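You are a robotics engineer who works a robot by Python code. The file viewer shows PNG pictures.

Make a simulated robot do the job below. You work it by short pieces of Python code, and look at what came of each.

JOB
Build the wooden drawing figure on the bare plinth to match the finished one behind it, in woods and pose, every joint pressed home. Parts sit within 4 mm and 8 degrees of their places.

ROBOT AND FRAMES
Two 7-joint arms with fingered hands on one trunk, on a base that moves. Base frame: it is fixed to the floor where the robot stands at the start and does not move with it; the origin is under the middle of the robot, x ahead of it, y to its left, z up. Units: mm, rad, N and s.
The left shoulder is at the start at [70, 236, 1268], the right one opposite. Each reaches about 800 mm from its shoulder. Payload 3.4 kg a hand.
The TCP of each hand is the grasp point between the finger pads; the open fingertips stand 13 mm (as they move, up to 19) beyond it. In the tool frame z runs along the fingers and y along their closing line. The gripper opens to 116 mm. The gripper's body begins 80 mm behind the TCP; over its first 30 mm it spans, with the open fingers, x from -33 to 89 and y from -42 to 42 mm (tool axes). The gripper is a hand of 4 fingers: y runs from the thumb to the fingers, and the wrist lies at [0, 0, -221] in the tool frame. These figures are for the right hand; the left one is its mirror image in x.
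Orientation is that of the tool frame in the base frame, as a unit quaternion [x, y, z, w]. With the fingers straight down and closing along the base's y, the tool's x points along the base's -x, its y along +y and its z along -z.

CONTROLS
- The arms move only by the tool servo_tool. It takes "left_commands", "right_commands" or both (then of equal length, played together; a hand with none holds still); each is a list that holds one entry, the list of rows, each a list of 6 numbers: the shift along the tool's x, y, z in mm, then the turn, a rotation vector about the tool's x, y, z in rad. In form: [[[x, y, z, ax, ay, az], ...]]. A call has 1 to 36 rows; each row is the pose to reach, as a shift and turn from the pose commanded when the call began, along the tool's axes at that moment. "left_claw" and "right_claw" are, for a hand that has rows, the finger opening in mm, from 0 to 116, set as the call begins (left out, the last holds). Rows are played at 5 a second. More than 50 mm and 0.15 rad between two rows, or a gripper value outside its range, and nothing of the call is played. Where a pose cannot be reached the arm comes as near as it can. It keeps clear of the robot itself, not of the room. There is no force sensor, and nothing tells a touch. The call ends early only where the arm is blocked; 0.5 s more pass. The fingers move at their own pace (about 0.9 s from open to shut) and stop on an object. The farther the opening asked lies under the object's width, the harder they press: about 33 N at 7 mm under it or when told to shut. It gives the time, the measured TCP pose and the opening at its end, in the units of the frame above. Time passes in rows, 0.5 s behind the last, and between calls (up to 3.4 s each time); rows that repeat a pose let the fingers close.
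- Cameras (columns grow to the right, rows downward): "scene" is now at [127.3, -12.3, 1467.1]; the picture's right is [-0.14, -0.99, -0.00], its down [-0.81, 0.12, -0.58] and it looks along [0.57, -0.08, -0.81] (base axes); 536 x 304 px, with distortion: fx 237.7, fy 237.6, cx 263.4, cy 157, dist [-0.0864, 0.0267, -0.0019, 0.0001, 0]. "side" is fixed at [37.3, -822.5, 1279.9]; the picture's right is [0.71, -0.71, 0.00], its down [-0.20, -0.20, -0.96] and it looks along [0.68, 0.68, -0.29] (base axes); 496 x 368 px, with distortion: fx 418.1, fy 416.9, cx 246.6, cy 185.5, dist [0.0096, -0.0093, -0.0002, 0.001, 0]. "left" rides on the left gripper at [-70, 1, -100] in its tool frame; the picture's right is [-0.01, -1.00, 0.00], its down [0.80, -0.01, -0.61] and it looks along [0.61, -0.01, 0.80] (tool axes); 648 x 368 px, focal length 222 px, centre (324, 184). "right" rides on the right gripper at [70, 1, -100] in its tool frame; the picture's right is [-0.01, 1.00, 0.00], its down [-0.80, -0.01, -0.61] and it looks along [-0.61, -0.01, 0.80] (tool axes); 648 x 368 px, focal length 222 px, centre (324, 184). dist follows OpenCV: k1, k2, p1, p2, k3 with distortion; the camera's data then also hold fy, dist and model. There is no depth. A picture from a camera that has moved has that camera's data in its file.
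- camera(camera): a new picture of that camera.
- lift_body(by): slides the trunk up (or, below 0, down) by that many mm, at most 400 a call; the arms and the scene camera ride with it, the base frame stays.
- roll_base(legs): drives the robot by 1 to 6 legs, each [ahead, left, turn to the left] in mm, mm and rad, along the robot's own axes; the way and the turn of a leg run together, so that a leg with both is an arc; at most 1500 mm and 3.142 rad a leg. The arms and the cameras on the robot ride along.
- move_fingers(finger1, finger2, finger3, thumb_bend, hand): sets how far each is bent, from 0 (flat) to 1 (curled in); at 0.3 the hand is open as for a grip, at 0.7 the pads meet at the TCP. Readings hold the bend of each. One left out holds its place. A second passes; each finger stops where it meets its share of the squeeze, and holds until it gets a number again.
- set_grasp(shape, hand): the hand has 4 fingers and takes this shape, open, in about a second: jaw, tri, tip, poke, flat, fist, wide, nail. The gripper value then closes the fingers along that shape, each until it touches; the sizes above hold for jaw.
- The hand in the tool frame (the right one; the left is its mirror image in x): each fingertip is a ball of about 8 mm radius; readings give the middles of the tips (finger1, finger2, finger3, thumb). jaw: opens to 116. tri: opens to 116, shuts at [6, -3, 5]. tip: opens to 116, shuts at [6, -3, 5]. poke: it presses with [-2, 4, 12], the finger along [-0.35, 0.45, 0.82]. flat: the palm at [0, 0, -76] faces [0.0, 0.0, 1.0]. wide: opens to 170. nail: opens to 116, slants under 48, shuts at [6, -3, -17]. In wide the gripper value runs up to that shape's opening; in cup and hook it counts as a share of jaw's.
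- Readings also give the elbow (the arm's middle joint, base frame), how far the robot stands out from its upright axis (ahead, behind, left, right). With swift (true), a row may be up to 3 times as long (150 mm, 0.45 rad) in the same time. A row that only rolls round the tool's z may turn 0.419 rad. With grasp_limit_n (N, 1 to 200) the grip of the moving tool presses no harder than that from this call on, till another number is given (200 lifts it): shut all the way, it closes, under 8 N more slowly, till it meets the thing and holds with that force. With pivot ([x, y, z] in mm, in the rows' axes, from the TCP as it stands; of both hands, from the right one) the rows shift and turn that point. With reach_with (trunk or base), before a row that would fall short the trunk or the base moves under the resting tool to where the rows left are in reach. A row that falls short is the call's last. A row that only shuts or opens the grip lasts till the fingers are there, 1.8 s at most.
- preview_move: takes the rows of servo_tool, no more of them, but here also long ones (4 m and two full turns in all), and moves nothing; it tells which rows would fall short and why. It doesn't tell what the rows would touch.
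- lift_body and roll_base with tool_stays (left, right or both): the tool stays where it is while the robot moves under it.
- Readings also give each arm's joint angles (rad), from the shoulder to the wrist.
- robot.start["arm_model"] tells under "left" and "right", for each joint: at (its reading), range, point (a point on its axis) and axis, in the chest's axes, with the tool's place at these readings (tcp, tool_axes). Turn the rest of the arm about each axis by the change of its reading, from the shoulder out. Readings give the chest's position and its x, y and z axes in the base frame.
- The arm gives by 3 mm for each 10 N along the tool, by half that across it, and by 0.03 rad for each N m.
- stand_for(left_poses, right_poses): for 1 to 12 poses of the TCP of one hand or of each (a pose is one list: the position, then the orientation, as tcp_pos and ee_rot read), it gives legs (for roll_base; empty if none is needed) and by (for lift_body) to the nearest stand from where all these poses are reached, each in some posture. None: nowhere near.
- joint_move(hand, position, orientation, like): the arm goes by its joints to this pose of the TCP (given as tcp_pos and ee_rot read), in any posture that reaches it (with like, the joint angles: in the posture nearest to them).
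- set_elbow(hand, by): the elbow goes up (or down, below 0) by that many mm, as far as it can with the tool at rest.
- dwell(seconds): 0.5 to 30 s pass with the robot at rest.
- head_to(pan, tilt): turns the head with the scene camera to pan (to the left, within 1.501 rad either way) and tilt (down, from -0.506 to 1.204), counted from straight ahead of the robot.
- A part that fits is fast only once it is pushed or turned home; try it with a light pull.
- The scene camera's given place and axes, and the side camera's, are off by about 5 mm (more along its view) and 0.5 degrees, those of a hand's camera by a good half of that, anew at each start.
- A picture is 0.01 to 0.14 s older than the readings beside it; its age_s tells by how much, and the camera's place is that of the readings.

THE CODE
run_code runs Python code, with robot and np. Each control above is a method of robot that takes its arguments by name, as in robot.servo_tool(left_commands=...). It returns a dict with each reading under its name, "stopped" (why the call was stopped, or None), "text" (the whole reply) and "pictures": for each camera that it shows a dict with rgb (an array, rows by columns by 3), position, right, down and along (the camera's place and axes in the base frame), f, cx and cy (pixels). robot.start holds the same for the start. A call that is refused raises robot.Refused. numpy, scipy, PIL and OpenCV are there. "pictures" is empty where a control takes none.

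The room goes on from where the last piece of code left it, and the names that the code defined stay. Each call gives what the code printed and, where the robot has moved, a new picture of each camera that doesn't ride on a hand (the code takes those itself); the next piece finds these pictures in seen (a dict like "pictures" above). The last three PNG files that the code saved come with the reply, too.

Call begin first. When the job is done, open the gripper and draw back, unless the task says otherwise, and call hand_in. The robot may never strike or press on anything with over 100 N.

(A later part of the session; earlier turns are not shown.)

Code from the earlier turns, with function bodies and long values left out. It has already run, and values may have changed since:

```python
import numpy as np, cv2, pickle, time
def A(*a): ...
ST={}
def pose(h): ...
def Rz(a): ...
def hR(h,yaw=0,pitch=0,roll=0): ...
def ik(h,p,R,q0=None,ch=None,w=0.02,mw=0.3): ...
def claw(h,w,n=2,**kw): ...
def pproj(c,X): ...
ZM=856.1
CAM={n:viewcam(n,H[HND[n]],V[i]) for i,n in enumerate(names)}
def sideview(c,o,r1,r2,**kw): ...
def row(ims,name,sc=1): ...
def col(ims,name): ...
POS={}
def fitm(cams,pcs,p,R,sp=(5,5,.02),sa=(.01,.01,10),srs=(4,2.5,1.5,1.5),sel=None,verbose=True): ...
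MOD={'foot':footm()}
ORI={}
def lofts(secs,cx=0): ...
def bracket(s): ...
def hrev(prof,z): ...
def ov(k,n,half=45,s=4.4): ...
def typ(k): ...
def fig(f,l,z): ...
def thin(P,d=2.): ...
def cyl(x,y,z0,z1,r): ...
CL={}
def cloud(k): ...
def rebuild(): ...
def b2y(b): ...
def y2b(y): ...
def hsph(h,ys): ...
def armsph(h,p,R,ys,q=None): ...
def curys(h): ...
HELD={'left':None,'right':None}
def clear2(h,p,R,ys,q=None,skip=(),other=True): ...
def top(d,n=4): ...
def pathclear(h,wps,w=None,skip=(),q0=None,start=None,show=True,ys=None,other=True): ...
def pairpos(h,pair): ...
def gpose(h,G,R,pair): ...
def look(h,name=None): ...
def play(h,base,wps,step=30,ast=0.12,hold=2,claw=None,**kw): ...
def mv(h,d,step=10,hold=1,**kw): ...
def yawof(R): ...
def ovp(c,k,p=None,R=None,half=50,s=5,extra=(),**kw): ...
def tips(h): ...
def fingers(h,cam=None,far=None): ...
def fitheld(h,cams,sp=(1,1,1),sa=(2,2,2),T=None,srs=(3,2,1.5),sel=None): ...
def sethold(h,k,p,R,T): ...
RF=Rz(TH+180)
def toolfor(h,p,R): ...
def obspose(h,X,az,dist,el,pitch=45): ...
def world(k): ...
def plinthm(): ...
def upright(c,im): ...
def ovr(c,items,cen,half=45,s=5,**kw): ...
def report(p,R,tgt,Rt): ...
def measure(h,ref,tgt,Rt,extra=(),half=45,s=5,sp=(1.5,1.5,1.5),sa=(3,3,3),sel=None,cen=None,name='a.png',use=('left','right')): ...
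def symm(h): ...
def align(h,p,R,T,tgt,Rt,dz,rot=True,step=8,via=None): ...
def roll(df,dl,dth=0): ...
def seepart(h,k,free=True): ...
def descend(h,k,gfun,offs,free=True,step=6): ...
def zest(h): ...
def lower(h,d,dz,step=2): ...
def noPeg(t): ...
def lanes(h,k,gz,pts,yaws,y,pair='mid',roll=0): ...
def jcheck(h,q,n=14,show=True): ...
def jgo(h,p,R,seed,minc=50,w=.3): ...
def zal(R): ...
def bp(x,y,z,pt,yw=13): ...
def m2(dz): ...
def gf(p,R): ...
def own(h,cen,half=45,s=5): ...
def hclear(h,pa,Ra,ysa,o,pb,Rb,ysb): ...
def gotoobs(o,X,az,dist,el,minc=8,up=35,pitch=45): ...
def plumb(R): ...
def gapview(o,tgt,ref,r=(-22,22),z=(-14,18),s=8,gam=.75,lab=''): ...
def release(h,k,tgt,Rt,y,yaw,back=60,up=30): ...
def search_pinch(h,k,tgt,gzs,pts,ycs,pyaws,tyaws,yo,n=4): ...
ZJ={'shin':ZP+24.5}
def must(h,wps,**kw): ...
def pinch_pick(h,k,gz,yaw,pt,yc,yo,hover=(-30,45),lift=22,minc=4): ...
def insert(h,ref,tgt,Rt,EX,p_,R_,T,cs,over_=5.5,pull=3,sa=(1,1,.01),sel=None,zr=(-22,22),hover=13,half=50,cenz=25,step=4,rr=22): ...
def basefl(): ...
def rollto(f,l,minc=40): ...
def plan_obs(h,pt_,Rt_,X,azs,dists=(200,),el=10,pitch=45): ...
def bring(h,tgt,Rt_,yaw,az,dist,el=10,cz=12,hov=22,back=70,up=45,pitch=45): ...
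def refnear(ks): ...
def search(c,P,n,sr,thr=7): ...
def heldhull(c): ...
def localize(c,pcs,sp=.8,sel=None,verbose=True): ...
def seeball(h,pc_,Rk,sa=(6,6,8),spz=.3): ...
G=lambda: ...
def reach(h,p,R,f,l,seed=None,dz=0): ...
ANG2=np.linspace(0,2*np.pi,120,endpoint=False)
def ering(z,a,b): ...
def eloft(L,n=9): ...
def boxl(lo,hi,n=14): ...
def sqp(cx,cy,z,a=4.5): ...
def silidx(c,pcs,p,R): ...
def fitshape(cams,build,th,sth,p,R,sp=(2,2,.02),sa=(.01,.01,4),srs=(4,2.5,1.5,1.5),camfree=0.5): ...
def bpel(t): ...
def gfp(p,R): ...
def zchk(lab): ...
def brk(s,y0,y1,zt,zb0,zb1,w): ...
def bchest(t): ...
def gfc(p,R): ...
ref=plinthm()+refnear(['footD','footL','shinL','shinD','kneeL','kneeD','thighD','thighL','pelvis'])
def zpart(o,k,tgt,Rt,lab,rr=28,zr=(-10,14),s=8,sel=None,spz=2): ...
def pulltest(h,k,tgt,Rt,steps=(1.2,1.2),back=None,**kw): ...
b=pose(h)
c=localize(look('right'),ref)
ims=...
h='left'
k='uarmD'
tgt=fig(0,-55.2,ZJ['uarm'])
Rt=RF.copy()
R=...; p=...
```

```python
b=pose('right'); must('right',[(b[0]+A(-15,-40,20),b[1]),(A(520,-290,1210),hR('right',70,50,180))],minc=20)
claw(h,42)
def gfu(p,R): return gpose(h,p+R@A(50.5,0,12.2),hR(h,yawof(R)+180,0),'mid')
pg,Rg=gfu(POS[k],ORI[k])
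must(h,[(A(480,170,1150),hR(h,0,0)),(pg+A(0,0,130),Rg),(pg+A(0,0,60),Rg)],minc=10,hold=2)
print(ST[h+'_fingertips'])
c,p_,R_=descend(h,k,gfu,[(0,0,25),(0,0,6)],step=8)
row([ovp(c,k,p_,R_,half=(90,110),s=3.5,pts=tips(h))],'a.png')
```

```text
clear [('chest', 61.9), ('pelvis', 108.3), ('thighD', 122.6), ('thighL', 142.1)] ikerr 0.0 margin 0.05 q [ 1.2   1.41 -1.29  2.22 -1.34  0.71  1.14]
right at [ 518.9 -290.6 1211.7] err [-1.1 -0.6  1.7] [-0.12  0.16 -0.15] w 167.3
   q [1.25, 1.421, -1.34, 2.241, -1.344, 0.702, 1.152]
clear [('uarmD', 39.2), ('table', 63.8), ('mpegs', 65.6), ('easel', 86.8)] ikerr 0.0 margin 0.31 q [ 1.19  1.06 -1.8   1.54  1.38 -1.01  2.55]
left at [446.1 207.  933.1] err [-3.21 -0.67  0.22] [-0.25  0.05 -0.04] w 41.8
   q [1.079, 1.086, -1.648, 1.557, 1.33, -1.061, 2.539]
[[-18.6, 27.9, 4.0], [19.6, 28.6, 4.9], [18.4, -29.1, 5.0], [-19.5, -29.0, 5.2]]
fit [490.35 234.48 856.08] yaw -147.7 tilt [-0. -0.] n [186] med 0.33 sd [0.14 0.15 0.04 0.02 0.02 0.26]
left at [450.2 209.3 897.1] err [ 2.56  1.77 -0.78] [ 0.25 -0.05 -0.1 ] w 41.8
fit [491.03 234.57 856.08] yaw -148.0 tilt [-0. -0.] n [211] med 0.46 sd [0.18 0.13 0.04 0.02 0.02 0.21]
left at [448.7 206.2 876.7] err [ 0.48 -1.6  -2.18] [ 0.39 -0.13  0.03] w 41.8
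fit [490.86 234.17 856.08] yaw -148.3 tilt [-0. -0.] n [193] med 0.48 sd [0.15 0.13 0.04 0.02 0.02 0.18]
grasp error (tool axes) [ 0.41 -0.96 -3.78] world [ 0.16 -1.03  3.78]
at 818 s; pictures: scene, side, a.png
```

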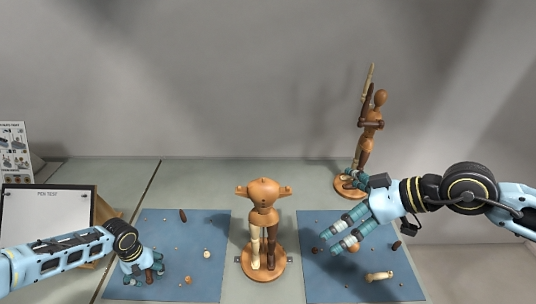

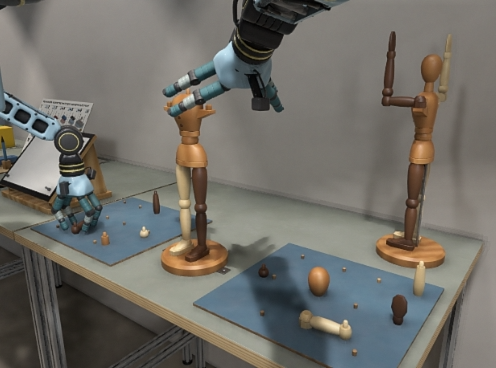

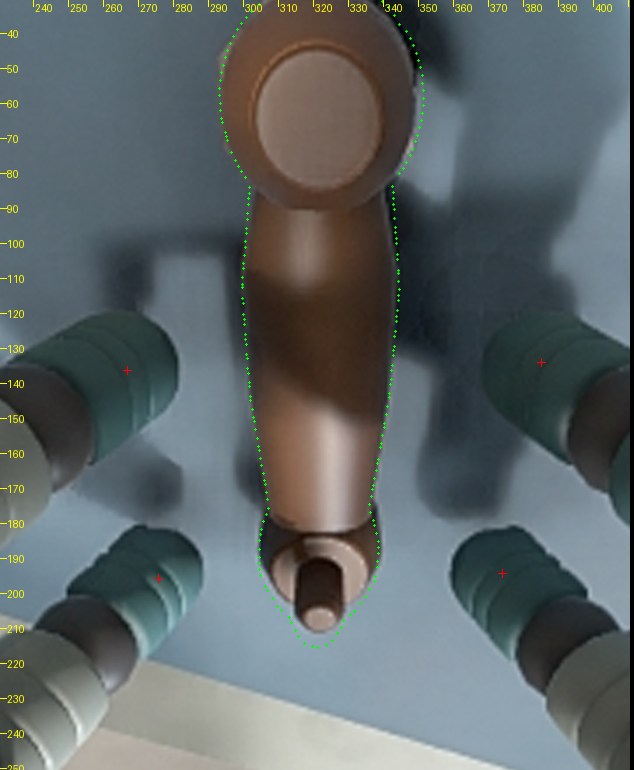

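```python
def xring(x,r,zc): return np.c_[np.full(len(ANG2),x),r*np.cos(ANG2),zc+r*np.sin(ANG2)]
def buarm(t):
    L=t[0]
    out=eloft([(0,t[1],t[1]),(9,t[2],t[2]),(15,t[3],t[3]),(t[4]-4,t[5],t[5]),(t[4],t[6],t[6])],8)
    xs=[8,24,40,L-7]; rs=t[7:11]
    for i in range(3): out.append(np.concatenate([xring(xs[i]+(xs[i+1]-xs[i])*u,rs[i]+(rs[i+1]-rs[i])*u,t[11]) for u in np.linspace(0,1,22)]))
    H=t[12]
    out+=[g+A(L,0,0) for g in eloft([(0,t[13],t[13]),(H*.3,t[14],t[14]),(H*.6,t[15],t[15]),(H,t[16],t[16])],8)+eloft([(H-1,4,4),(H+7,4,4),(H+10,2.7,2.7)],7)]
    return out
th=[66,11.3,11.6,11.5,25.5,10,7.4, 8.5,10.4,9.8,8,10.5, 19.7,8.5,10,10,7.5]
sth=[1,1.5,1.5,1.5,1.5,1.5,1, 1.5,1,1,1.5,1, 1.5,1.5,1.5,1.5,1]
cD=c
pL_,RL_,tua,dc=fitshape([CAM[n_] for n_ in('cR0','cR1','cR2','cR4','cR5','cR6','dR3')],buarm,th,sth,POS['uarmL'],ORI['uarmL'])
cams=[cD]+[CAM[n_] for n_ in('cL0','cL1','cL2','cL3','cL5','cL6')]
pD_,RD_,tua,dc=fitshape(cams,buarm,tua,[s*.6 for s in sth],p_,R_)
row([ovr(c,[(buarm(tua),pD_+dc[0],RD_)],pD_+RD_@A(33,0,10),half=(60,115),s=3.5)]+[ovr(CAM[n_],[(buarm(tua),pL_,RL_)],pL_+RL_@A(33,0,10),half=55,s=4) for n_ in('cR0','cR5')],'a.png')
```

```text
fit [ 538.64 -463.18  856.09] yaw -75.7 n [110, 110, 88, 101, 94, 108, 107] med 0.18
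[66.23 11.46 10.86 11.1  24.03  9.57  6.64  7.88 10.17  9.84  8.13 11.25 20.71  6.88 10.18 10.35  7.64]
[[ 0.18 -0.44  0.09]
 [ 0.19  0.04  0.22]
 [-0.16  0.18  0.04]
 [ 0.07  0.23  0.22]
 [-0.14 -0.27 -0.02]
 [-0.18 -0.04 -0.26]
 [ 0.01  0.26  0.09]]
fit [491.4  234.45 856.08] yaw -147.8 n [248, 97, 100, 99, 105, 93, 106] med 0.15
[65.93 11.66 11.65 11.23 23.85 10.11  6.64  8.2  10.57 10.13  8.52 10.68 20.55  6.88 10.42 10.5   7.74]
[[-1.17 -0.26 -0.8 ]
 [ 0.27  0.08  0.22]
 [ 0.26  0.09 -0.09]
 [ 0.26  0.05 -0.06]
 [-0.06 -0.05  0.25]
 [ 0.16 -0.01  0.14]
 [ 0.31  0.11 -0.03]]
at 818 s; pictures: a.png
```

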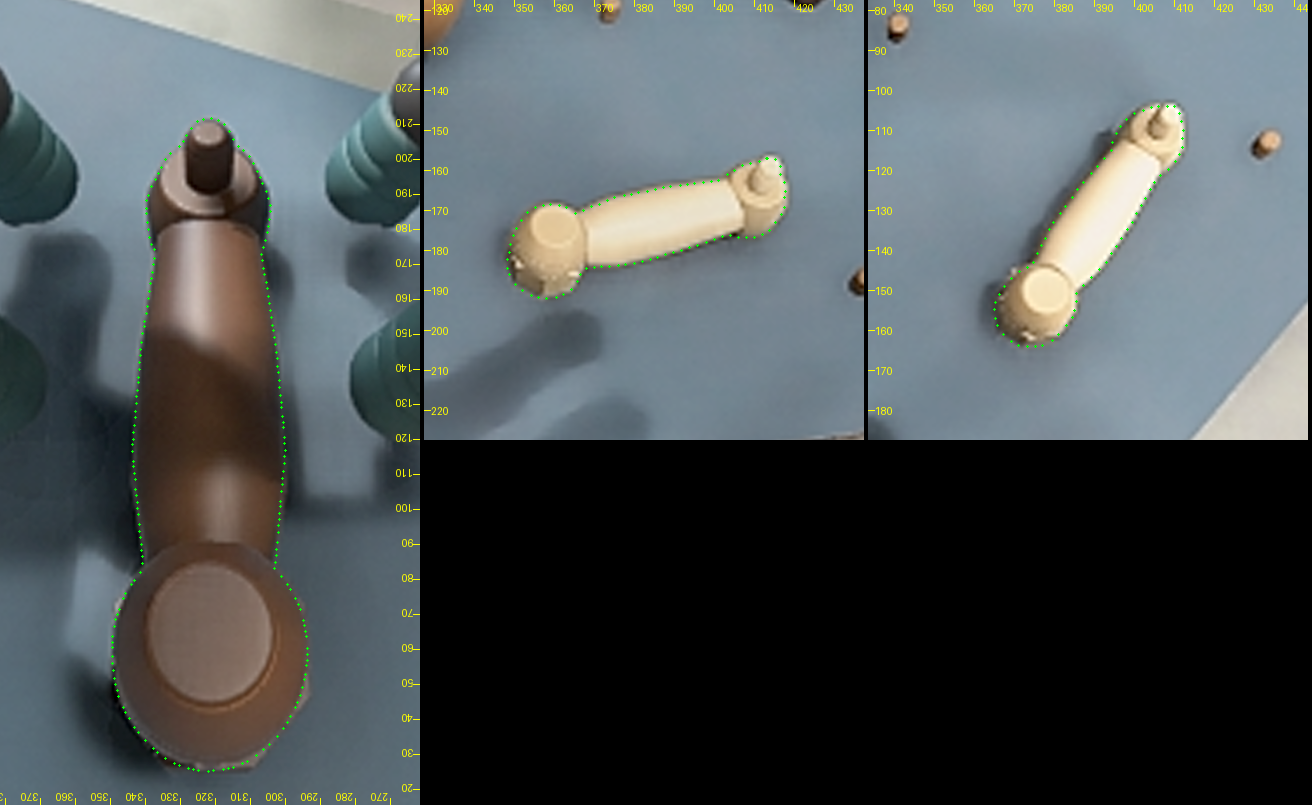

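```python
MOD['uarm']=buarm(tua); CL.pop('uarm',None); POS['uarmD'],ORI['uarmD']=pD_,RD_; POS['uarmL'],ORI['uarmL']=pL_,RL_; rebuild()
def gfu(p,R): return gpose(h,p+R@A(49,0,11.8),hR(h,yawof(R)+180,0),'mid')
c,p_,R_=descend(h,k,gfu,[(0,0,0)],step=4)
sethold(h,k,p_,R_,c['T'])
im0=ovp(c,k,p_,R_,half=(70,115),s=3,pts=tips(h))
claw(h,0,n=6); print(ST[h+'_fingertips'],ST[h+'_width'])
c=look(h); im1=ovp(c,k,p_,R_,half=(70,115),s=3,pts=tips(h))
mv(h,(0,0,25),step=5)
c=look(h); p_,R_,T=fitheld(h,[c],sp=(2,2,1.5),sa=(3,3,3),srs=(7,4,2,1.5)); im2=ovp(c,k,p_,R_,half=(70,115),s=3,pts=tips(h)); print(ST[h+'_fingertips'],ST[h+'_width'])
row([im0,im1,im2],'a.png')
```

```text
fit [490.26 234.18 856.06] yaw -147.8 tilt [-0. -0.] n [248] med 0.31 sd [0.11 0.09 0.04 0.02 0.02 0.13]
left at [449.6 208.3 874.9] err [0.79 0.25 2.44] [-0.41 -0.24 -0.07] w 41.8
fit [489.7  234.24 856.08] yaw -147.7 tilt [ 0. -0.] n [249] med 0.31 sd [0.09 0.09 0.04 0.02 0.02 0.14]
grasp error (tool axes) [-1.25 -0.62 -2.49] world [1.39 0.14 2.49]
in hand [-47.76   0.76  18.86]
[[-19.3, 16.3, 4.9], [19.4, 14.6, 4.1], [19.0, -13.7, 3.8], [-19.1, -11.4, 3.0]] 16.2
left at [451.8 209.5 897.5] err [ 2.2  1.3 -2.5] [-0.05  0.58  0.14] w 16.2
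fit [490.42 237.26 878.33] yaw -145.8 tilt [0.45 2.27] n [212] med 0.27 sd [0.13 0.15 0.56 0.77 0.69 0.15]
[[-19.3, 16.3, 4.9], [19.4, 14.6, 4.1], [19.0, -13.7, 3.8], [-19.3, -13.2, 2.7]] 16.2
at 823 s; pictures: scene, side, a.png
```

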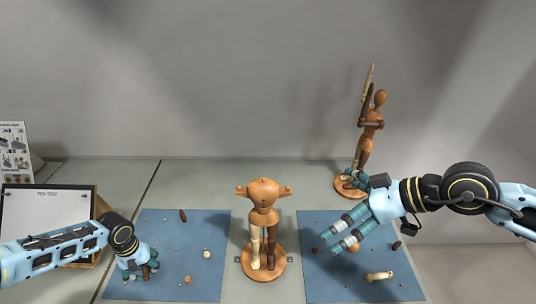

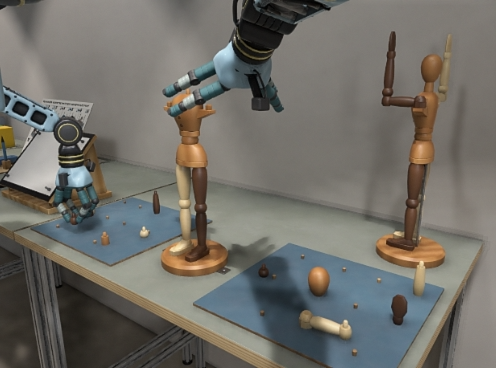

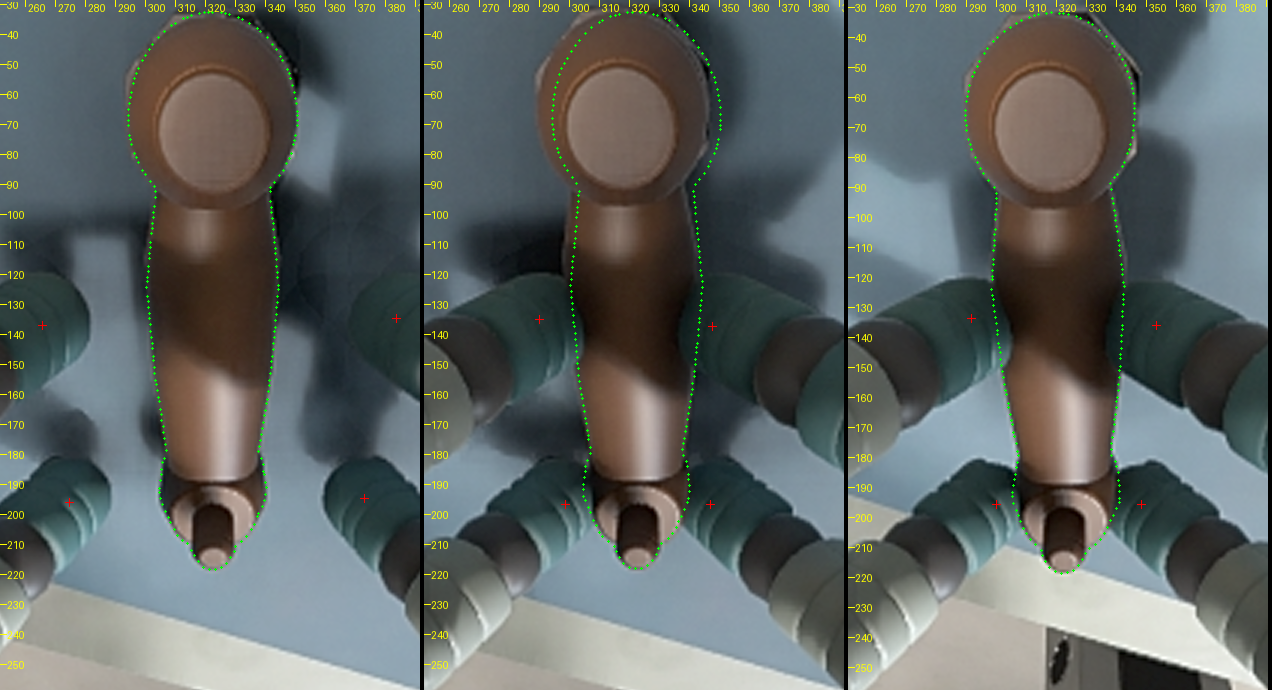

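```python
sethold(h,k,p_,R_,T)
align(h,p_,R_,T,A(p_[0],p_[1],ZM),plumb(R_),0.3,step=5)
c=look(h); p_,R_,T=fitheld(h,[c],sp=(1,1,1),sa=(1,1,1))
claw(h,42,n=4); HELD[h]=None; POS[k]=A(p_[0],p_[1],ZM); ORI[k]=Rz(yawof(R_))
c,p_,R_=descend(h,k,gfu,[(0,0,0)],step=2)
e=c['T'][0]-gfu(p_,R_)[0]
if abs(e[2])>0.8: c,p_,R_=descend(h,k,gfu,[(0,0,0)],step=2)
row([ovp(c,k,p_,R_,half=(70,115),s=3,pts=tips(h))],'a.png'); print(tips(h))
```

```text
in hand [-48.03   2.21  19.27]
left at [451.1 208.8 875. ] err [ 0.18 -0.33  0.37] [-0.03 -0.35  0.01] w 16.2
fit [490.29 236.88 858.12] yaw -146.0 tilt [-0.08 -0.58] n [203] med 0.29 sd [0.15 0.13 0.41 0.68 0.57 0.14]
fit [490.76 236.67 856.09] yaw -145.7 tilt [-0. -0.] n [240] med 0.26 sd [0.1  0.08 0.04 0.02 0.02 0.11]
left at [449.2 209.  872. ] err [-1.06 -0.08 -0.49] [ 0.22  0.07 -0.08] w 42.4
fit [489.9  235.84 856.1 ] yaw -145.9 tilt [-0.  0.] n [254] med 0.27 sd [0.11 0.09 0.04 0.02 0.02 0.12]
grasp error (tool axes) [-0.48 -0.07 -0.15] world [0.44 0.21 0.15]
[[448.72 243.88 867.23]
 [417.6  222.25 866.59]
 [449.74 174.58 866.37]
 [481.43 195.73 867.71]]
at 827 s; pictures: scene, side, a.png
```

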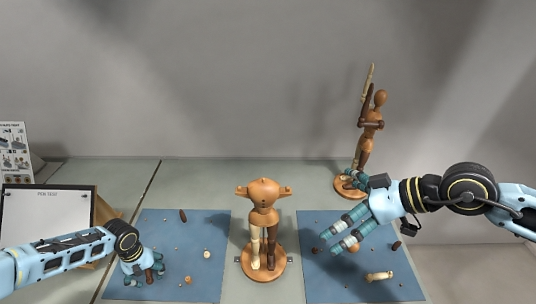

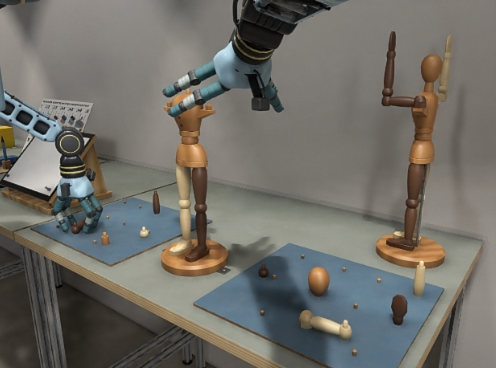

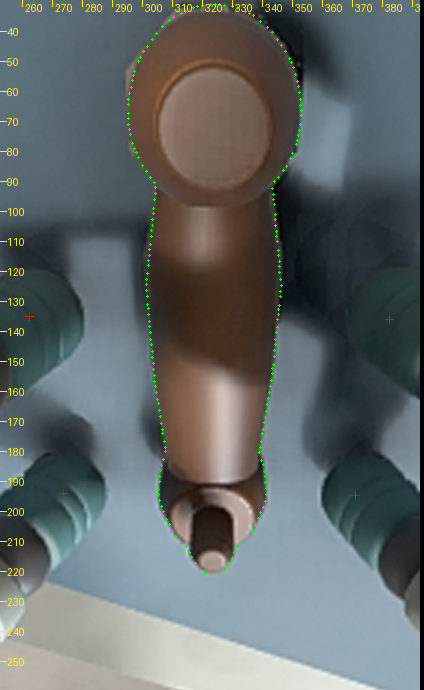

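```python
sethold(h,k,p_,R_,c['T'])
claw(h,0,n=6); print(ST[h+'_fingertips'],ST[h+'_width'])
mv(h,(0,0,25),step=5)
c=look(h); p_,R_,T=fitheld(h,[c],sp=(2,2,1.5),sa=(3,3,3),srs=(7,4,2,1.5)); im2=ovp(c,k,p_,R_,half=(70,115),s=3,pts=tips(h)); sethold(h,k,p_,R_,T)
row([im2],'a.png')
pt_,Rt_=toolfor(h,tgt,Rt); print(top(clear2(h,pt_,Rt_,curys(h),other=False)))
plan_obs(h,pt_,Rt_,tgt+A(0,0,5),(60,75,90,100),(195,215),el=0,pitch=50)
```

```text
in hand [-48.49  -0.06  16.63]
[[-18.8, 14.8, 3.3], [18.7, 14.9, 4.0], [18.9, -15.2, 4.6], [-18.5, -13.8, 3.3]] 17.9
left at [450.5 208.7 896.2] err [ 1.3 -0.2 -0.9] [0. 0. 0.] w 17.9
fit [490.53 236.68 879.69] yaw -145.8 tilt [0.14 1.4 ] n [224] med 0.28 sd [0.11 0.16 0.56 0.83 0.67 0.14]
in hand [-49.06  -0.29  17.15]
[('chest', 0.5), ('pelvis', 62.2), ('thighD', 111.0), ('rod', 116.7)]
60 195 [('chest', 90.1), ('pelvis', 128.0)] hands 13 [ 1.19  1.26 -1.36  2.26 -1.86  0.66  1.71] 0.0 0.25
60 215 [('chest', 107.2), ('pelvis', 143.5)] hands 31 [ 1.19  1.34 -1.37  2.31 -1.81  0.63  1.65] 0.0 0.21
75 195 [('chest', 99.2), ('pelvis', 138.5)] hands 13 [ 1.23  1.2  -1.36  2.02 -1.31  0.73  1.01] 0.0 0.49
75 215 [('chest', 111.7), ('pelvis', 153.9)] hands 31 [ 1.21  1.27 -1.35  2.05 -1.25  0.74  0.94] 0.0 0.47
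90 195 [('chest', 98.2), ('pelvis', 147.8)] hands 21 [ 1.19  1.05 -1.27  1.73 -1.06  1.    0.58] 0.0 0.78
90 215 [('chest', 111.0), ('pelvis', 162.9)] hands 37 [ 1.18  1.1  -1.25  1.73 -1.02  1.02  0.53] 0.0 0.78
100 195 [('chest', 98.0), ('pelvis', 151.7)] hands 29 [ 1.21  0.91 -1.23  1.51 -1.    1.2   0.38] 0.0 0.80
100 215 [('chest', 111.0), ('pelvis', 166.5)] hands 44 [ 1.2   0.94 -1.22  1.49 -0.98  1.24  0.33] 0.0 0.77
at 831 s; pictures: scene, side, a.png
```

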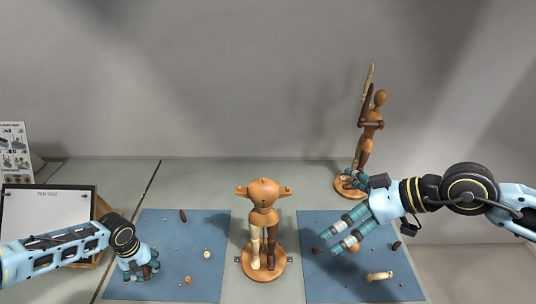

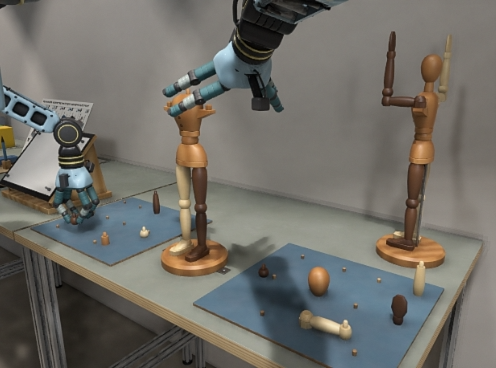

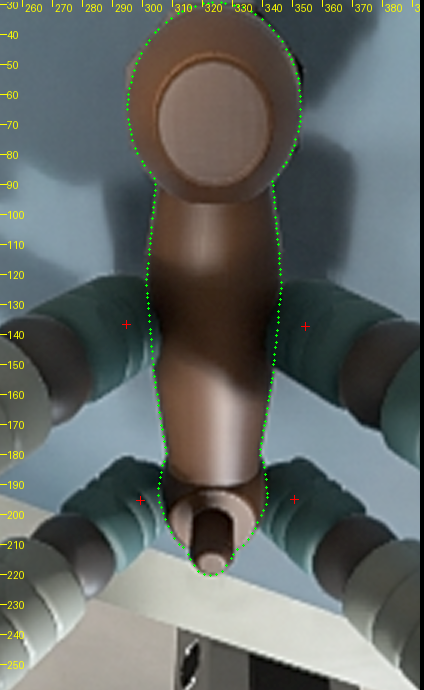

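```python
ref=plinthm()+refnear(['thighD','thighL','pelvis','chest']); EX=[(MOD['chest'],POS['chest'],RF)]
p,R=obspose('right',tgt+Rt@A(12,0,5),97,205,0,50)
must('right',[(p+A(0,-25,15),R),(p,R)],minc=25,hold=2)
b=pose(h)
must(h,[(b[0]+A(0,0,150),b[1]),(A(470,60,1290),Rt_),(pt_+A(0,0,85),Rt_),(pt_+A(0,0,24),Rt_)],minc=5,hold=2,step=30)
p_,R_,T,cs=measure(h,ref,tgt,Rt,EX,half=75,s=4.5,sa=(2,2,1),sp=(1.5,1.5,1.5),cen=tgt+Rt@A(25,0,22))
```

```text
clear [('chest', 98.5), ('pelvis', 156.0), ('thighD', 175.5), ('rod', 189.2)] ikerr 0.0 margin 0.41 q [ 1.22  1.02 -1.28  1.64 -0.97  1.12  0.42]
right at [ 570.8 -273.9 1186. ] err [ 1.14 -2.5  -0.54] [-0.24 -0.08  0.04] w 167.3
   q [1.211, 1.026, -1.286, 1.642, -0.977, 1.114, 0.405]
clear [('chest', 9.7), ('table', 42.4), ('mpegs', 47.3), ('otherarm', 51.6)] ikerr 0.0 margin 0.27 q [ 2.1  -0.04 -2.03  1.31  2.2  -1.32  2.71]
left at [ 520.5 -193.  1234.4] err [-0.99  0.82  1.95] [-0.09  0.15  0.12] w 18.0
   q [1.717, 0.07, -1.546, 1.351, 1.684, -1.648, 2.855]
loc left [ 0.43 -0.5  -0.49]
loc right [-0.06  0.16 -1.36]
fit [ 569.78 -185.13 1216.28] yaw -172.7 tilt [ 2.99 -1.14] n [232, 128] med 0.31 sd [0.11 0.2  0.24 0.99 0.37 0.13]
offset f,l,z [-0.34  2.08 24.08] rot about f,l,z [ 1.52  2.82 -0.36]
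at 839 s; pictures: scene, side, a.png
```

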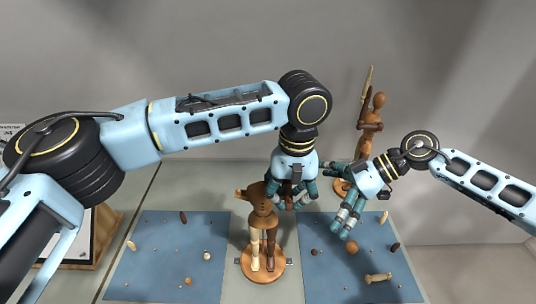

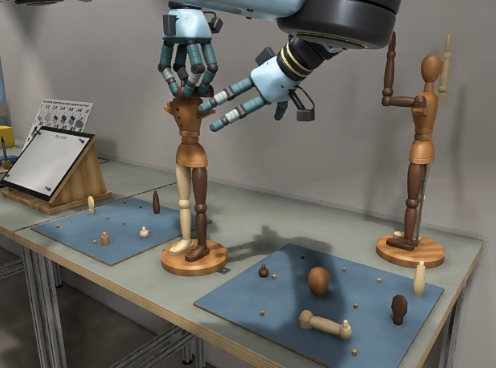

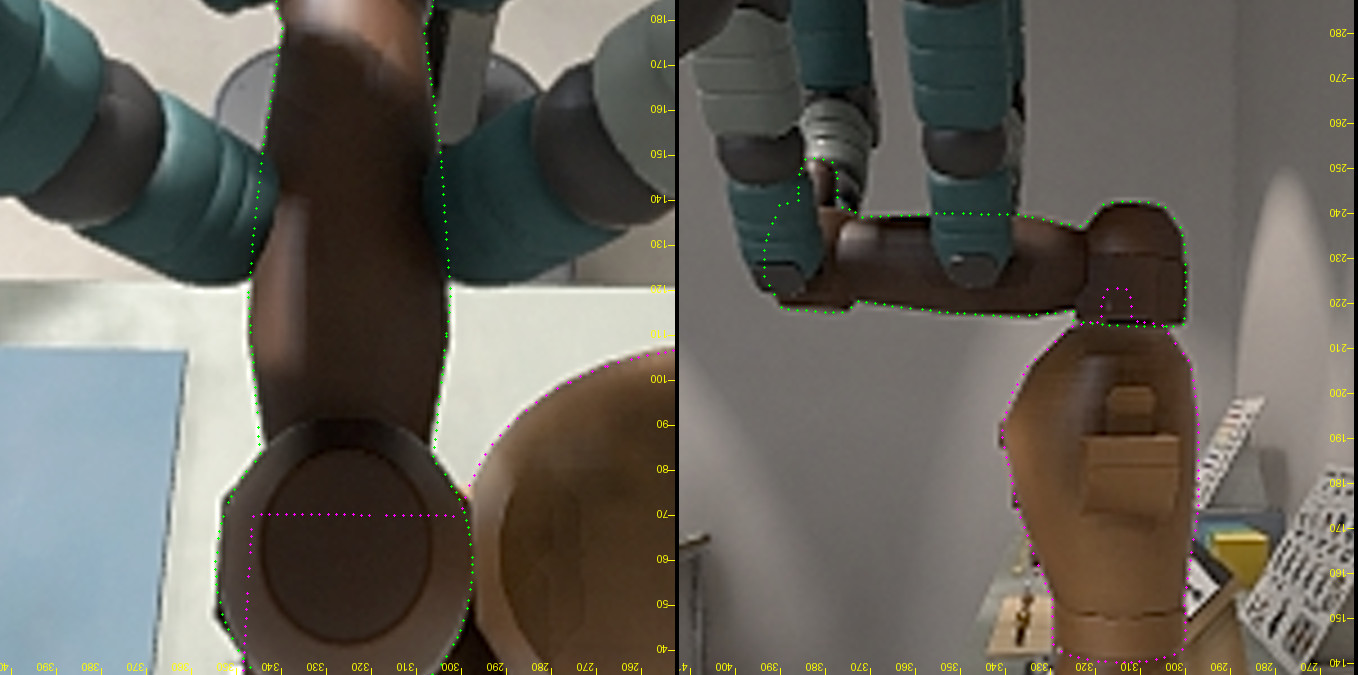

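```python
p_,R_,T,cs=insert(h,ref,tgt,Rt,EX,p_,R_,T,cs,over_=2.5,pull=0,sa=(1,1,.5),half=75,cenz=12,zr=(-14,34),rr=30)
print(ST[h+'_fingertips'])
row([sideview(cs[1],tgt,(-85,30),(-14,40),s=9,gam=.6)],'c.png')
```

```text
in hand [-49.98  -0.69  19.49]
left at [ 521.1 -193.3 1221. ] err [ 1.42  0.32 -0.47] [ 0.06  0.01 -0.28] w 18.0
loc left [-0.64  0.38 -1.01]
loc right [-0.03 -0.26 -1.05]
fit [ 572.86 -187.05 1205.56] yaw -172.5 tilt [0.23 0.08] n [226, 113] med 0.35 sd [0.1  0.2  0.23 0.88 0.31 0.14]
offset f,l,z [ 2.46 -0.23 13.36] rot about f,l,z [-0.05  0.24 -0.17]
left at [ 519.3 -194.  1221.1] err [-0.3  -0.53 -1.1 ] [ 0.08 -0.07 -0.05] w 18.0
loc left [-0.15 -0.   -0.87]
loc right [-0.08 -0.27 -0.93]
fit [ 570.01 -187.76 1205.61] yaw -172.6 tilt [0.14 0.22] n [231, 110] med 0.30 sd [0.1  0.2  0.26 0.9  0.33 0.13]
offset f,l,z [-0.47 -0.55 13.41] rot about f,l,z [-0.2   0.16 -0.23]
left at [ 519.9 -194.  1212. ] err [ 0.21 -0.61 -0.19] [-0.    0.    0.11] w 18.1
loc left [ 0.45 -0.47 -0.39]
loc right [-0.   -0.45 -0.86]
fit [ 569.92 -187.28 1196.47] yaw -172.8 tilt [-0.33  0.65] n [225, 117] med 0.33 sd [0.11 0.2  0.26 0.97 0.35 0.13]
offset f,l,z [-0.49 -0.06  4.27] rot about f,l,z [-0.69 -0.24 -0.39]
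left at [ 519.2 -193.5 1207.6] err [-0.7   0.5   2.37] [ 0.01 -0.11  0.  ] w 17.7
loc left [-0.1  -0.2  -0.35]
loc right [-0.73 -0.05 -0.15]
fit [ 570.15 -186.99 1192.08] yaw -172.7 tilt [ 0.02 -0.45] n [229, 119] med 0.35 sd [0.11 0.19 0.25 0.9  0.32 0.13]
offset f,l,z [-0.22  0.19 -0.12] rot about f,l,z [ 0.45 -0.04 -0.37]
PRESSED [-0.22  0.19 -0.12] [ 519.27 -193.24 1208.34]
left at [ 519.3 -193.6 1207.9] err [ 0.1 -0.1 -2.2] [ 0.12  0.01 -0.11] w 17.6
[[-18.6, 14.1, 3.1], [19.1, 14.5, 3.8], [19.0, -14.0, 4.2], [-17.9, -15.4, 2.8]]
at 846 s; pictures: scene, side, a.png, b.png, c.png
```

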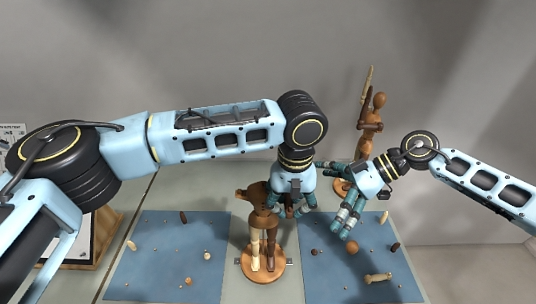

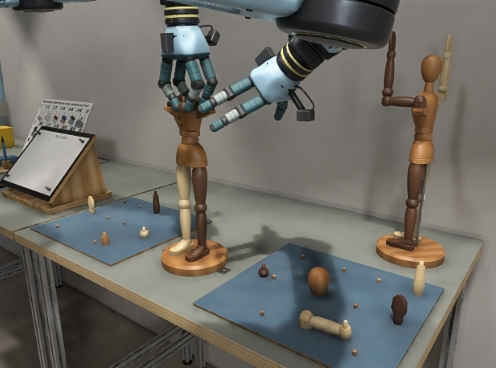

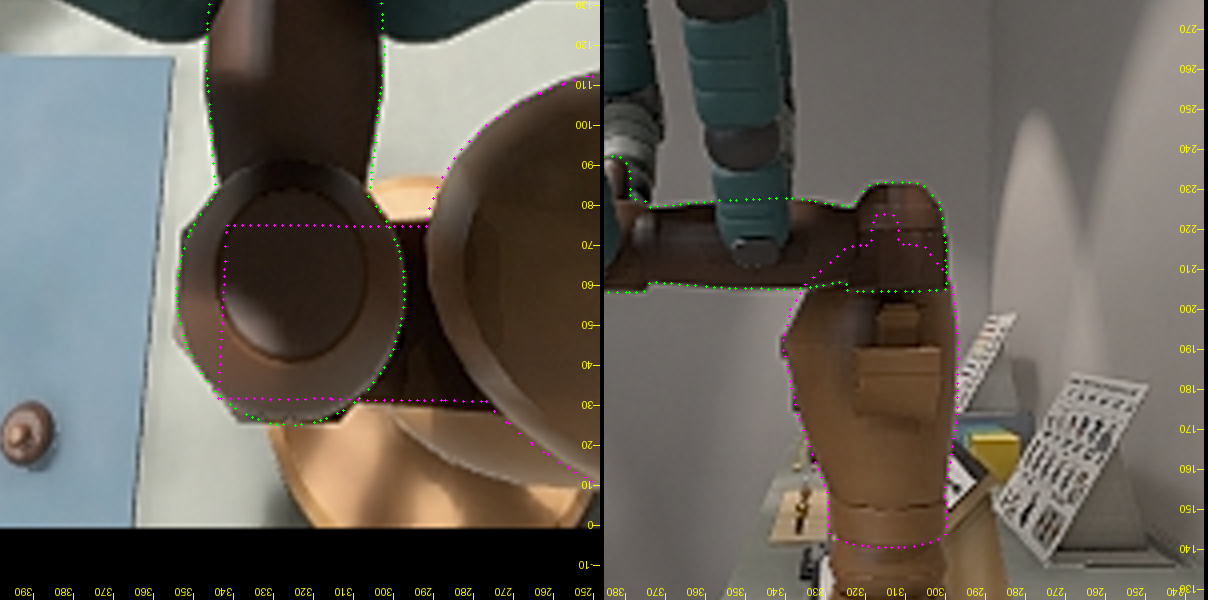

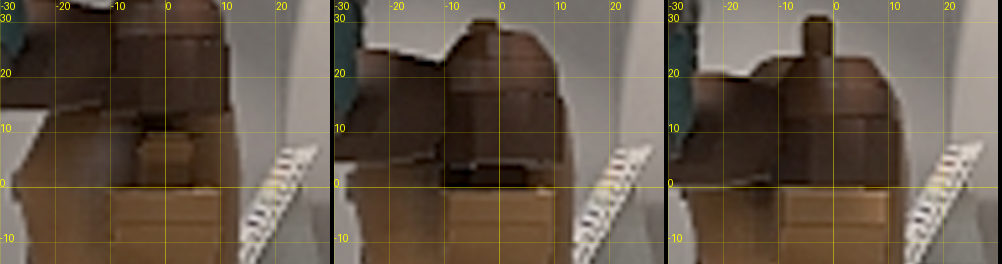

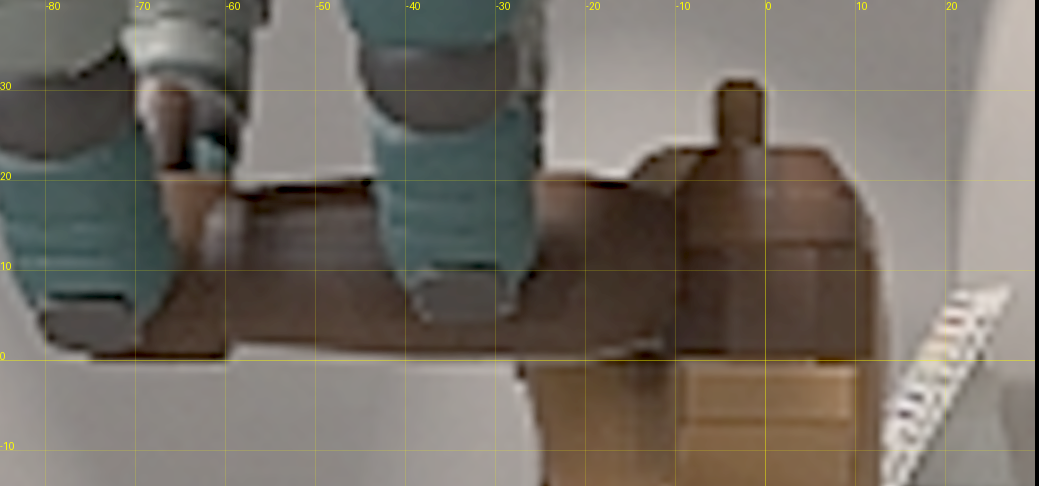

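```python
print(pose(h)[0])
pulltest(h,k,tgt,Rt,steps=(1.3,),back=1.3,rr=30,zr=(-10,28),s=8)
```

```text
[ 519.3 -193.6 1207.9]
cmd 0 [ 0.22  0.04 -0.26]
left at [ 520.1 -193.5 1208.2] err [ 0.8  0.1 -1. ] [ 0.   -0.   -0.11] w 17.8
cmd 1.3 [ 0.22  0.04 -0.11]
left at [ 520.1 -193.5 1208.1] err [0.  0.  1.2] [0. 0. 0.] w 17.8
at 848 s; pictures: scene, side, b.png
```

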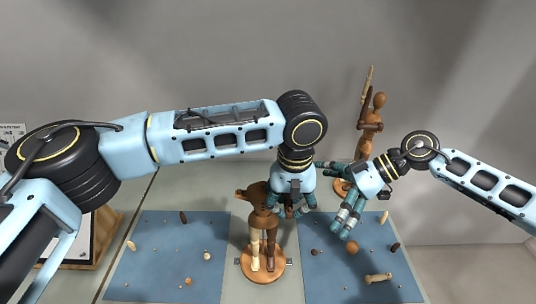

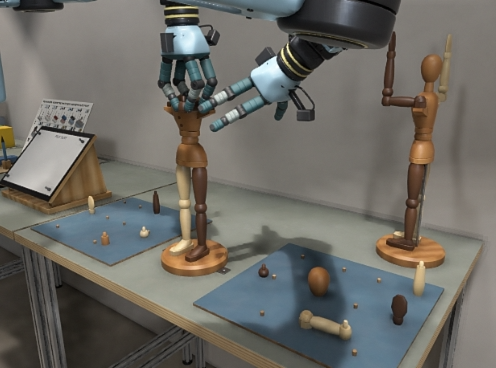

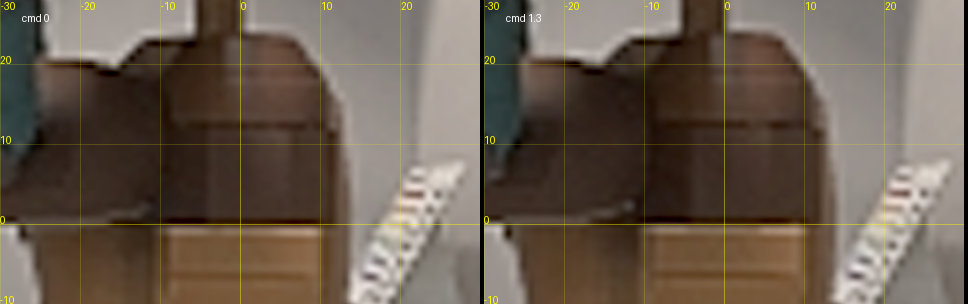

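```python
claw(h,30,n=4); print(ST[h+'_fingertips']); HELD[h]=None
POS[k]=fig(0,-55.1,1192.05); ZJ['uarm']=1192.05; ORI[k]=RF.copy(); rebuild()
print(top(clear2(h,*pose(h),curys(h))))
mv(h,(0,0,35),step=4)
b=pose(h); must(h,[(b[0]+A(0,0,50),b[1]),(A(490,40,1320),hR(h,-25,20))],minc=8,step=30)
c=localize(look('right'),ref); p,R=fitm([c],MOD['uarm'],POS[k],RF,sp=(.5,.5,1),sa=(.3,2,.3)); report(p,R,POS[k],RF)
row([ovr(c,[(MOD['uarm'],p,R)],POS[k]+RF@A(30,0,10),half=(70,45),s=7)],'a.png')
```

```text
[[-18.5, 22.9, 4.7], [19.0, 23.7, 3.3], [18.6, -23.0, 4.3], [-18.5, -23.0, 5.0]]
[('uarmD', 3.4), ('chest', 3.8), ('otherarm', 39.5), ('pelvis', 63.2)]
left at [ 520.1 -193.9 1242.4] err [ 0.9 -1.3 -0.5] [ 0.   -0.   -0.11] w 30.4
clear [('uarmD', 25.9), ('chest', 34.6), ('otherarm', 63.5), ('pelvis', 105.5)] ikerr 0.0 margin 0.13 q [ 1.98  1.05 -1.59  2.03  1.76 -1.46  2.  ]
left at [ 489.7   39.4 1323.2] err [-0.3 -0.6  3.2] [0.14 0.18 0.52] w 30.4
   q [1.775, 1.033, -1.333, 2.03, 1.696, -1.578, 2.033]
loc right [-0.38 -0.41  0.41]
fit [ 570.6  -187.27 1191.94] yaw -172.2 tilt [-0.06  0.14] n [164] med 0.23 sd [0.3  0.74 0.19 0.56 0.29 0.56]
offset f,l,z [ 0.19 -0.25 -0.11] rot about f,l,z [-0.14 -0.04  0.14]
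at 855 s; pictures: scene, side, a.png
```

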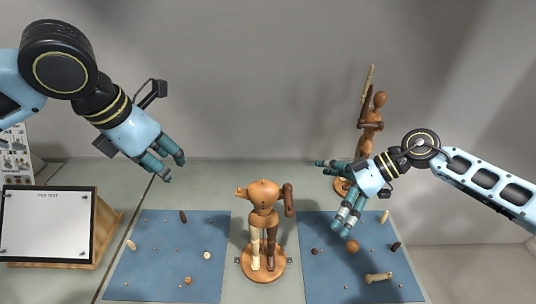

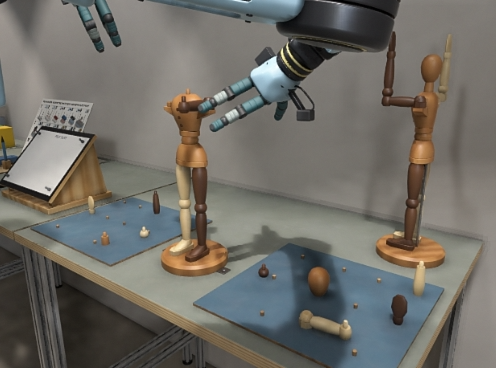

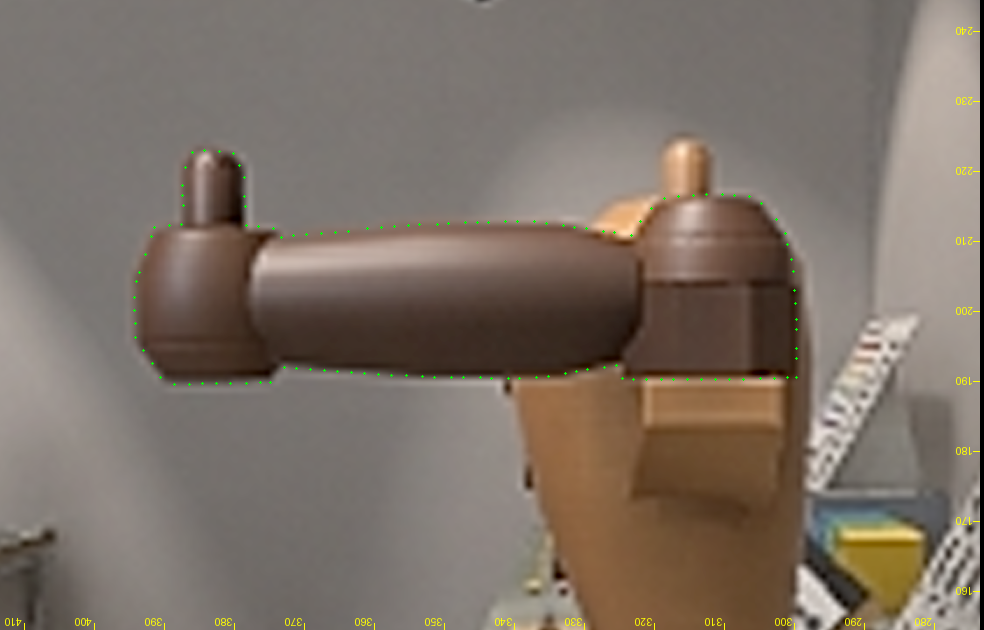

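```python
h='left';k='neck'
ZJ['neck']=ZJ['chest']+83.6+.3; tgt=fig(0,0,ZJ['neck'])
for yw in (-80,-60,-40,-20,0):
    p,R=gpose(h,POS[k]+A(0,0,12.5),hR(h,yw,50),'far'); q,e,mg=ik(h,p,R,A(ST[h+'_joint angles']),w=.05)
    p2,R2=gpose(h,tgt+A(0,0,12.5),hR(h,yw,50),'far'); q2,e2,mg2=ik(h,p2,R2,A(ST[h+'_joint angles']),w=.05)
    print(yw,top(clear2(h,p,R,(46,26),q,skip=[k]),2),q,'%.1f %.2f'%(e,mg),'|',top(clear2(h,p2,R2,(46,26),q2,skip=[k],other=False),2),q2,'%.1f %.2f'%(e2,mg2))
```

```text
-80 [('table', 4.2), ('mpegs', 13.6)] [ 0.53  0.79 -1.08  1.03  2.16 -1.02 -0.37] 0.0 0.70 | [('chest', 10.5), ('uarmD', 42.9)] [ 1.28  0.63 -1.17  1.61  1.87 -1.09  0.87] 0.0 0.90
-60 [('table', 4.2), ('mpegs', 21.7)] [ 0.25  0.88 -0.86  1.32  2.08 -0.68 -0.1 ] 0.0 0.78 | [('chest', 10.0), ('uarmD', 35.4)] [ 1.39  0.75 -1.34  1.87  1.56 -0.84  1.45] 0.0 0.64
-40 [('table', 4.2), ('mpegs', 22.0)] [ 0.88  1.03 -1.92  1.53  1.02  0.21  1.6 ] 0.0 0.65 | [('chest', 8.9), ('uarmD', 29.5)] [ 1.43  0.74 -1.41  2.04  1.07 -0.91  2.15] 0.0 0.48
-20 [('table', 4.2), ('mpegs', 14.0)] [-0.16  0.8  -0.58  1.68  0.42 -0.24  1.77] 0.0 0.83 | [('chest', 7.7), ('uarmD', 23.5)] [ 1.31  0.59 -1.3   2.09  0.72 -1.28  2.57] 0.0 0.42
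0 [('table', 4.2), ('mpegs', 5.4)] [-0.23  0.65 -0.55  1.75 -0.33 -0.51  2.56] 0.0 0.44 | [('chest', 7.1), ('uarmD', 20.1)] [ 1.05  0.31 -1.1   2.03  0.35 -1.73  2.67] 0.0 0.28
at 855 s; pictures: none, as the robot has not moved
```

```python
pg,Rg=gpose(h,POS[k]+A(0,0,12.5),hR(h,-65,50),'far')
must(h,[(A(470,110,1150),hR(h,-65,50))],minc=20)
pinch_pick(h,k,12.3,-65,50,46,26,lift=25,minc=3)
```

```text
clear [('chest', 135.9), ('pelvis', 203.6), ('thighL', 217.6), ('uarmD', 218.9)] ikerr 0.0 margin 0.37 q [ 1.25  1.48 -1.53  1.88  2.32 -0.87  0.29]
left at [ 471.3  111.9 1148.8] err [ 1.3  1.9 -1.2] [-0.45 -0.53 -0.03] w 30.3
   q [1.178, 1.48, -1.457, 1.871, 2.33, -0.867, 0.264]
tips [[-19.4, 47.4, 4.4], [19.2, 28.0, 4.1], [18.8, -26.4, 4.1], [-19.1, -46.8, 5.1]] bend [0.43, 0.57, 0.57, 0.43] w 78.4 None
clear [('neck', 38.6), ('mpegs', 42.4), ('table', 49.0), ('elbowL', 84.3)] ikerr 0.0 margin 0.36 q [ 0.64  1.12 -1.38  1.43  2.5  -0.66 -0.29]
left at [446.9 100.2 928.4] err [-2.09 -1.81 -2.51] [ 0.34  0.42 -0.11] w 78.5
   q [0.714, 1.124, -1.494, 1.431, 2.571, -0.635, -0.337]
clear [('table', 4.0), ('neck', 11.4), ('mpegs', 19.9), ('elbowL', 36.9)] ikerr 0.0 margin 0.32 q [ 0.57  0.93 -1.33  1.24  2.47 -0.66 -0.34]
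fit [457.93  82.5  856.1 ] yaw -0.0 tilt [ 0. -0.] n [48] med 0.43 sd [0.28 0.35 0.04 0.02 0.02 0.02]
left at [455.4  85.4 902.7] err [-1.76  1.25  1.04] [ 0.21 -0.16 -0.31] w 78.5
fit [457.6   82.51 856.1 ] yaw -0.0 tilt [ 0. -0.] n [54] med 0.46 sd [0.27 0.3  0.04 0.02 0.02 0.02]
left at [462.9  73.8 887.6] err [ 1.63 -0.83  1.69] [-0.28 -0.28  0.25] w 78.5
fit [457.71  82.   856.1 ] yaw -0.0 tilt [ 0. -0.] n [58] med 0.30 sd [0.18 0.17 0.04 0.02 0.02 0.02]
grasp error (tool axes) [-1.52  1.64 -0.34] world [1.79 0.05 1.38]
fit [457.7   81.99 856.1 ] yaw 0.0 tilt [ 0. -0.] n [57] med 0.29 sd [0.18 0.17 0.04 0.02 0.02 0.02]
left at [460.9  75.5 885.4] err [-0.47  1.38 -0.51] [-0.02  0.35 -0.11] w 78.5
fit [458.    82.53 856.1 ] yaw -0.0 tilt [ 0. -0.] n [60] med 0.48 sd [0.19 0.19 0.04 0.02 0.02 0.02]
grasp error (tool axes) [ 0.82  0.09 -0.26] world [-0.23  0.69 -0.47]
in hand [27.1   0.09 13.39]
tips [[-19.4, 47.4, 4.4], [18.9, 15.7, 5.5], [19.1, -13.6, 6.2], [-19.1, -46.8, 5.1]] bend [0.43, 0.65, 0.65, 0.43] w 78.5 None
left at [460.   74.4 909.3] err [-0.8 -1.3 -1.3] [0. 0. 0.] w 78.5
[[-19.4, 47.4, 4.4], [19.0, 13.5, 7.1], [19.1, -13.6, 6.2], [-19.1, -46.8, 5.1]]
at 868 s; pictures: scene, side, a.png
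```

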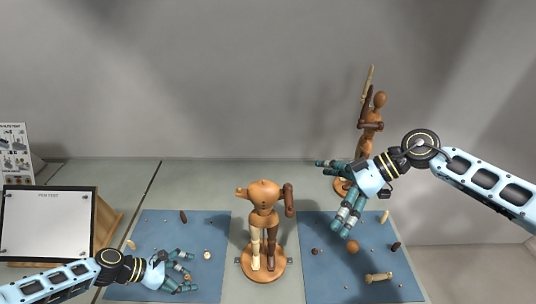

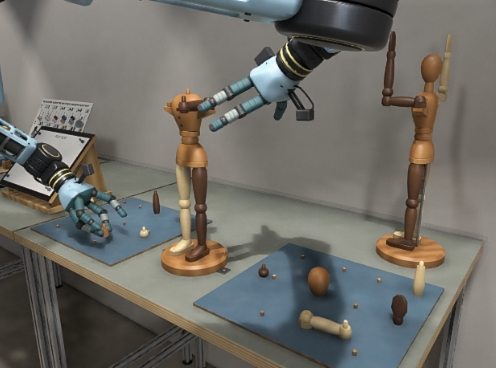

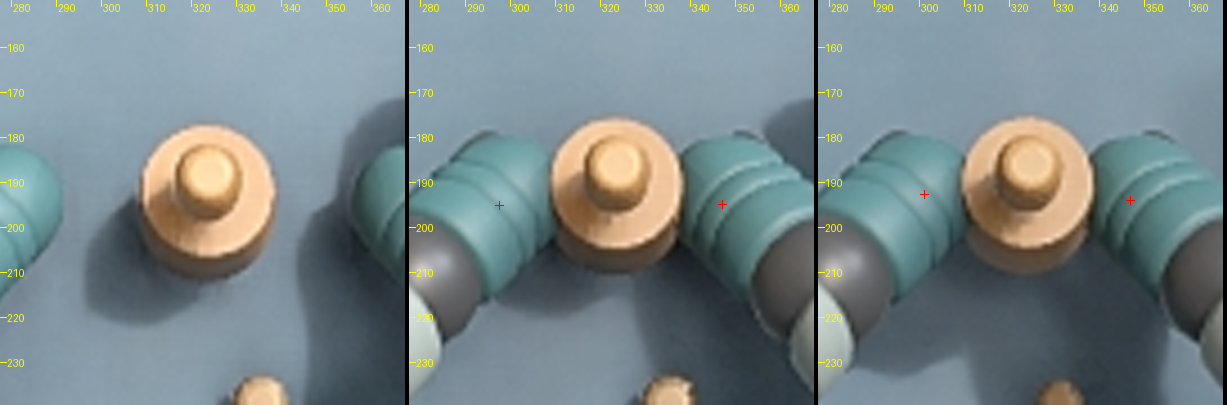

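```python
b=pose(h); must(h,[(b[0]+A(0,0,120),b[1]),(A(500,30,1290),hR(h,-45,50))],minc=15,hold=1)
Rt_=hR(h,-45,50); pt_=tgt-Rt_@HELD[h][1]; print(top(clear2(h,pt_,Rt_,curys(h),other=False)))
plan_obs(h,pt_,Rt_,tgt+A(0,0,12),(45,55,65),(205,220),el=6,pitch=48)
```

```text
clear [('mpegs', 32.7), ('table', 42.4), ('elbowL', 60.3), ('chest', 106.9)] ikerr 0.0 margin 0.29 q [ 1.33  1.4  -1.16  2.22  1.75 -0.86  1.43]
left at [ 500.4   35.1 1295.6] err [0.4 5.1 5.6] [-0.2  -0.16 -0.1 ] w 78.5
Traceback (most recent call last):
  File "code184", line 1, in <module>
    b=pose(h); must(h,[(b[0]+A(0,0,120),b[1]),(A(500,30,1290),hR(h,-45,50))],minc=15,hold=1)
               ~~~~^^^^^^^^^^^^^^^^^^^^^^^^^^^^^^^^^^^^^^^^^^^^^^^^^^^^^^^^^^^^^^^^^^^^^^^^^
  File "code86", line 3, in must
    if not safe(h,wps,**kw): raise RuntimeError('step refused or short')
                             ^^^^^^^^^^^^^^^^^^^^^^^^^^^^^^^^^^^^^^^^^^^
RuntimeError: step refused or short
at 871 s; pictures: scene, side
```

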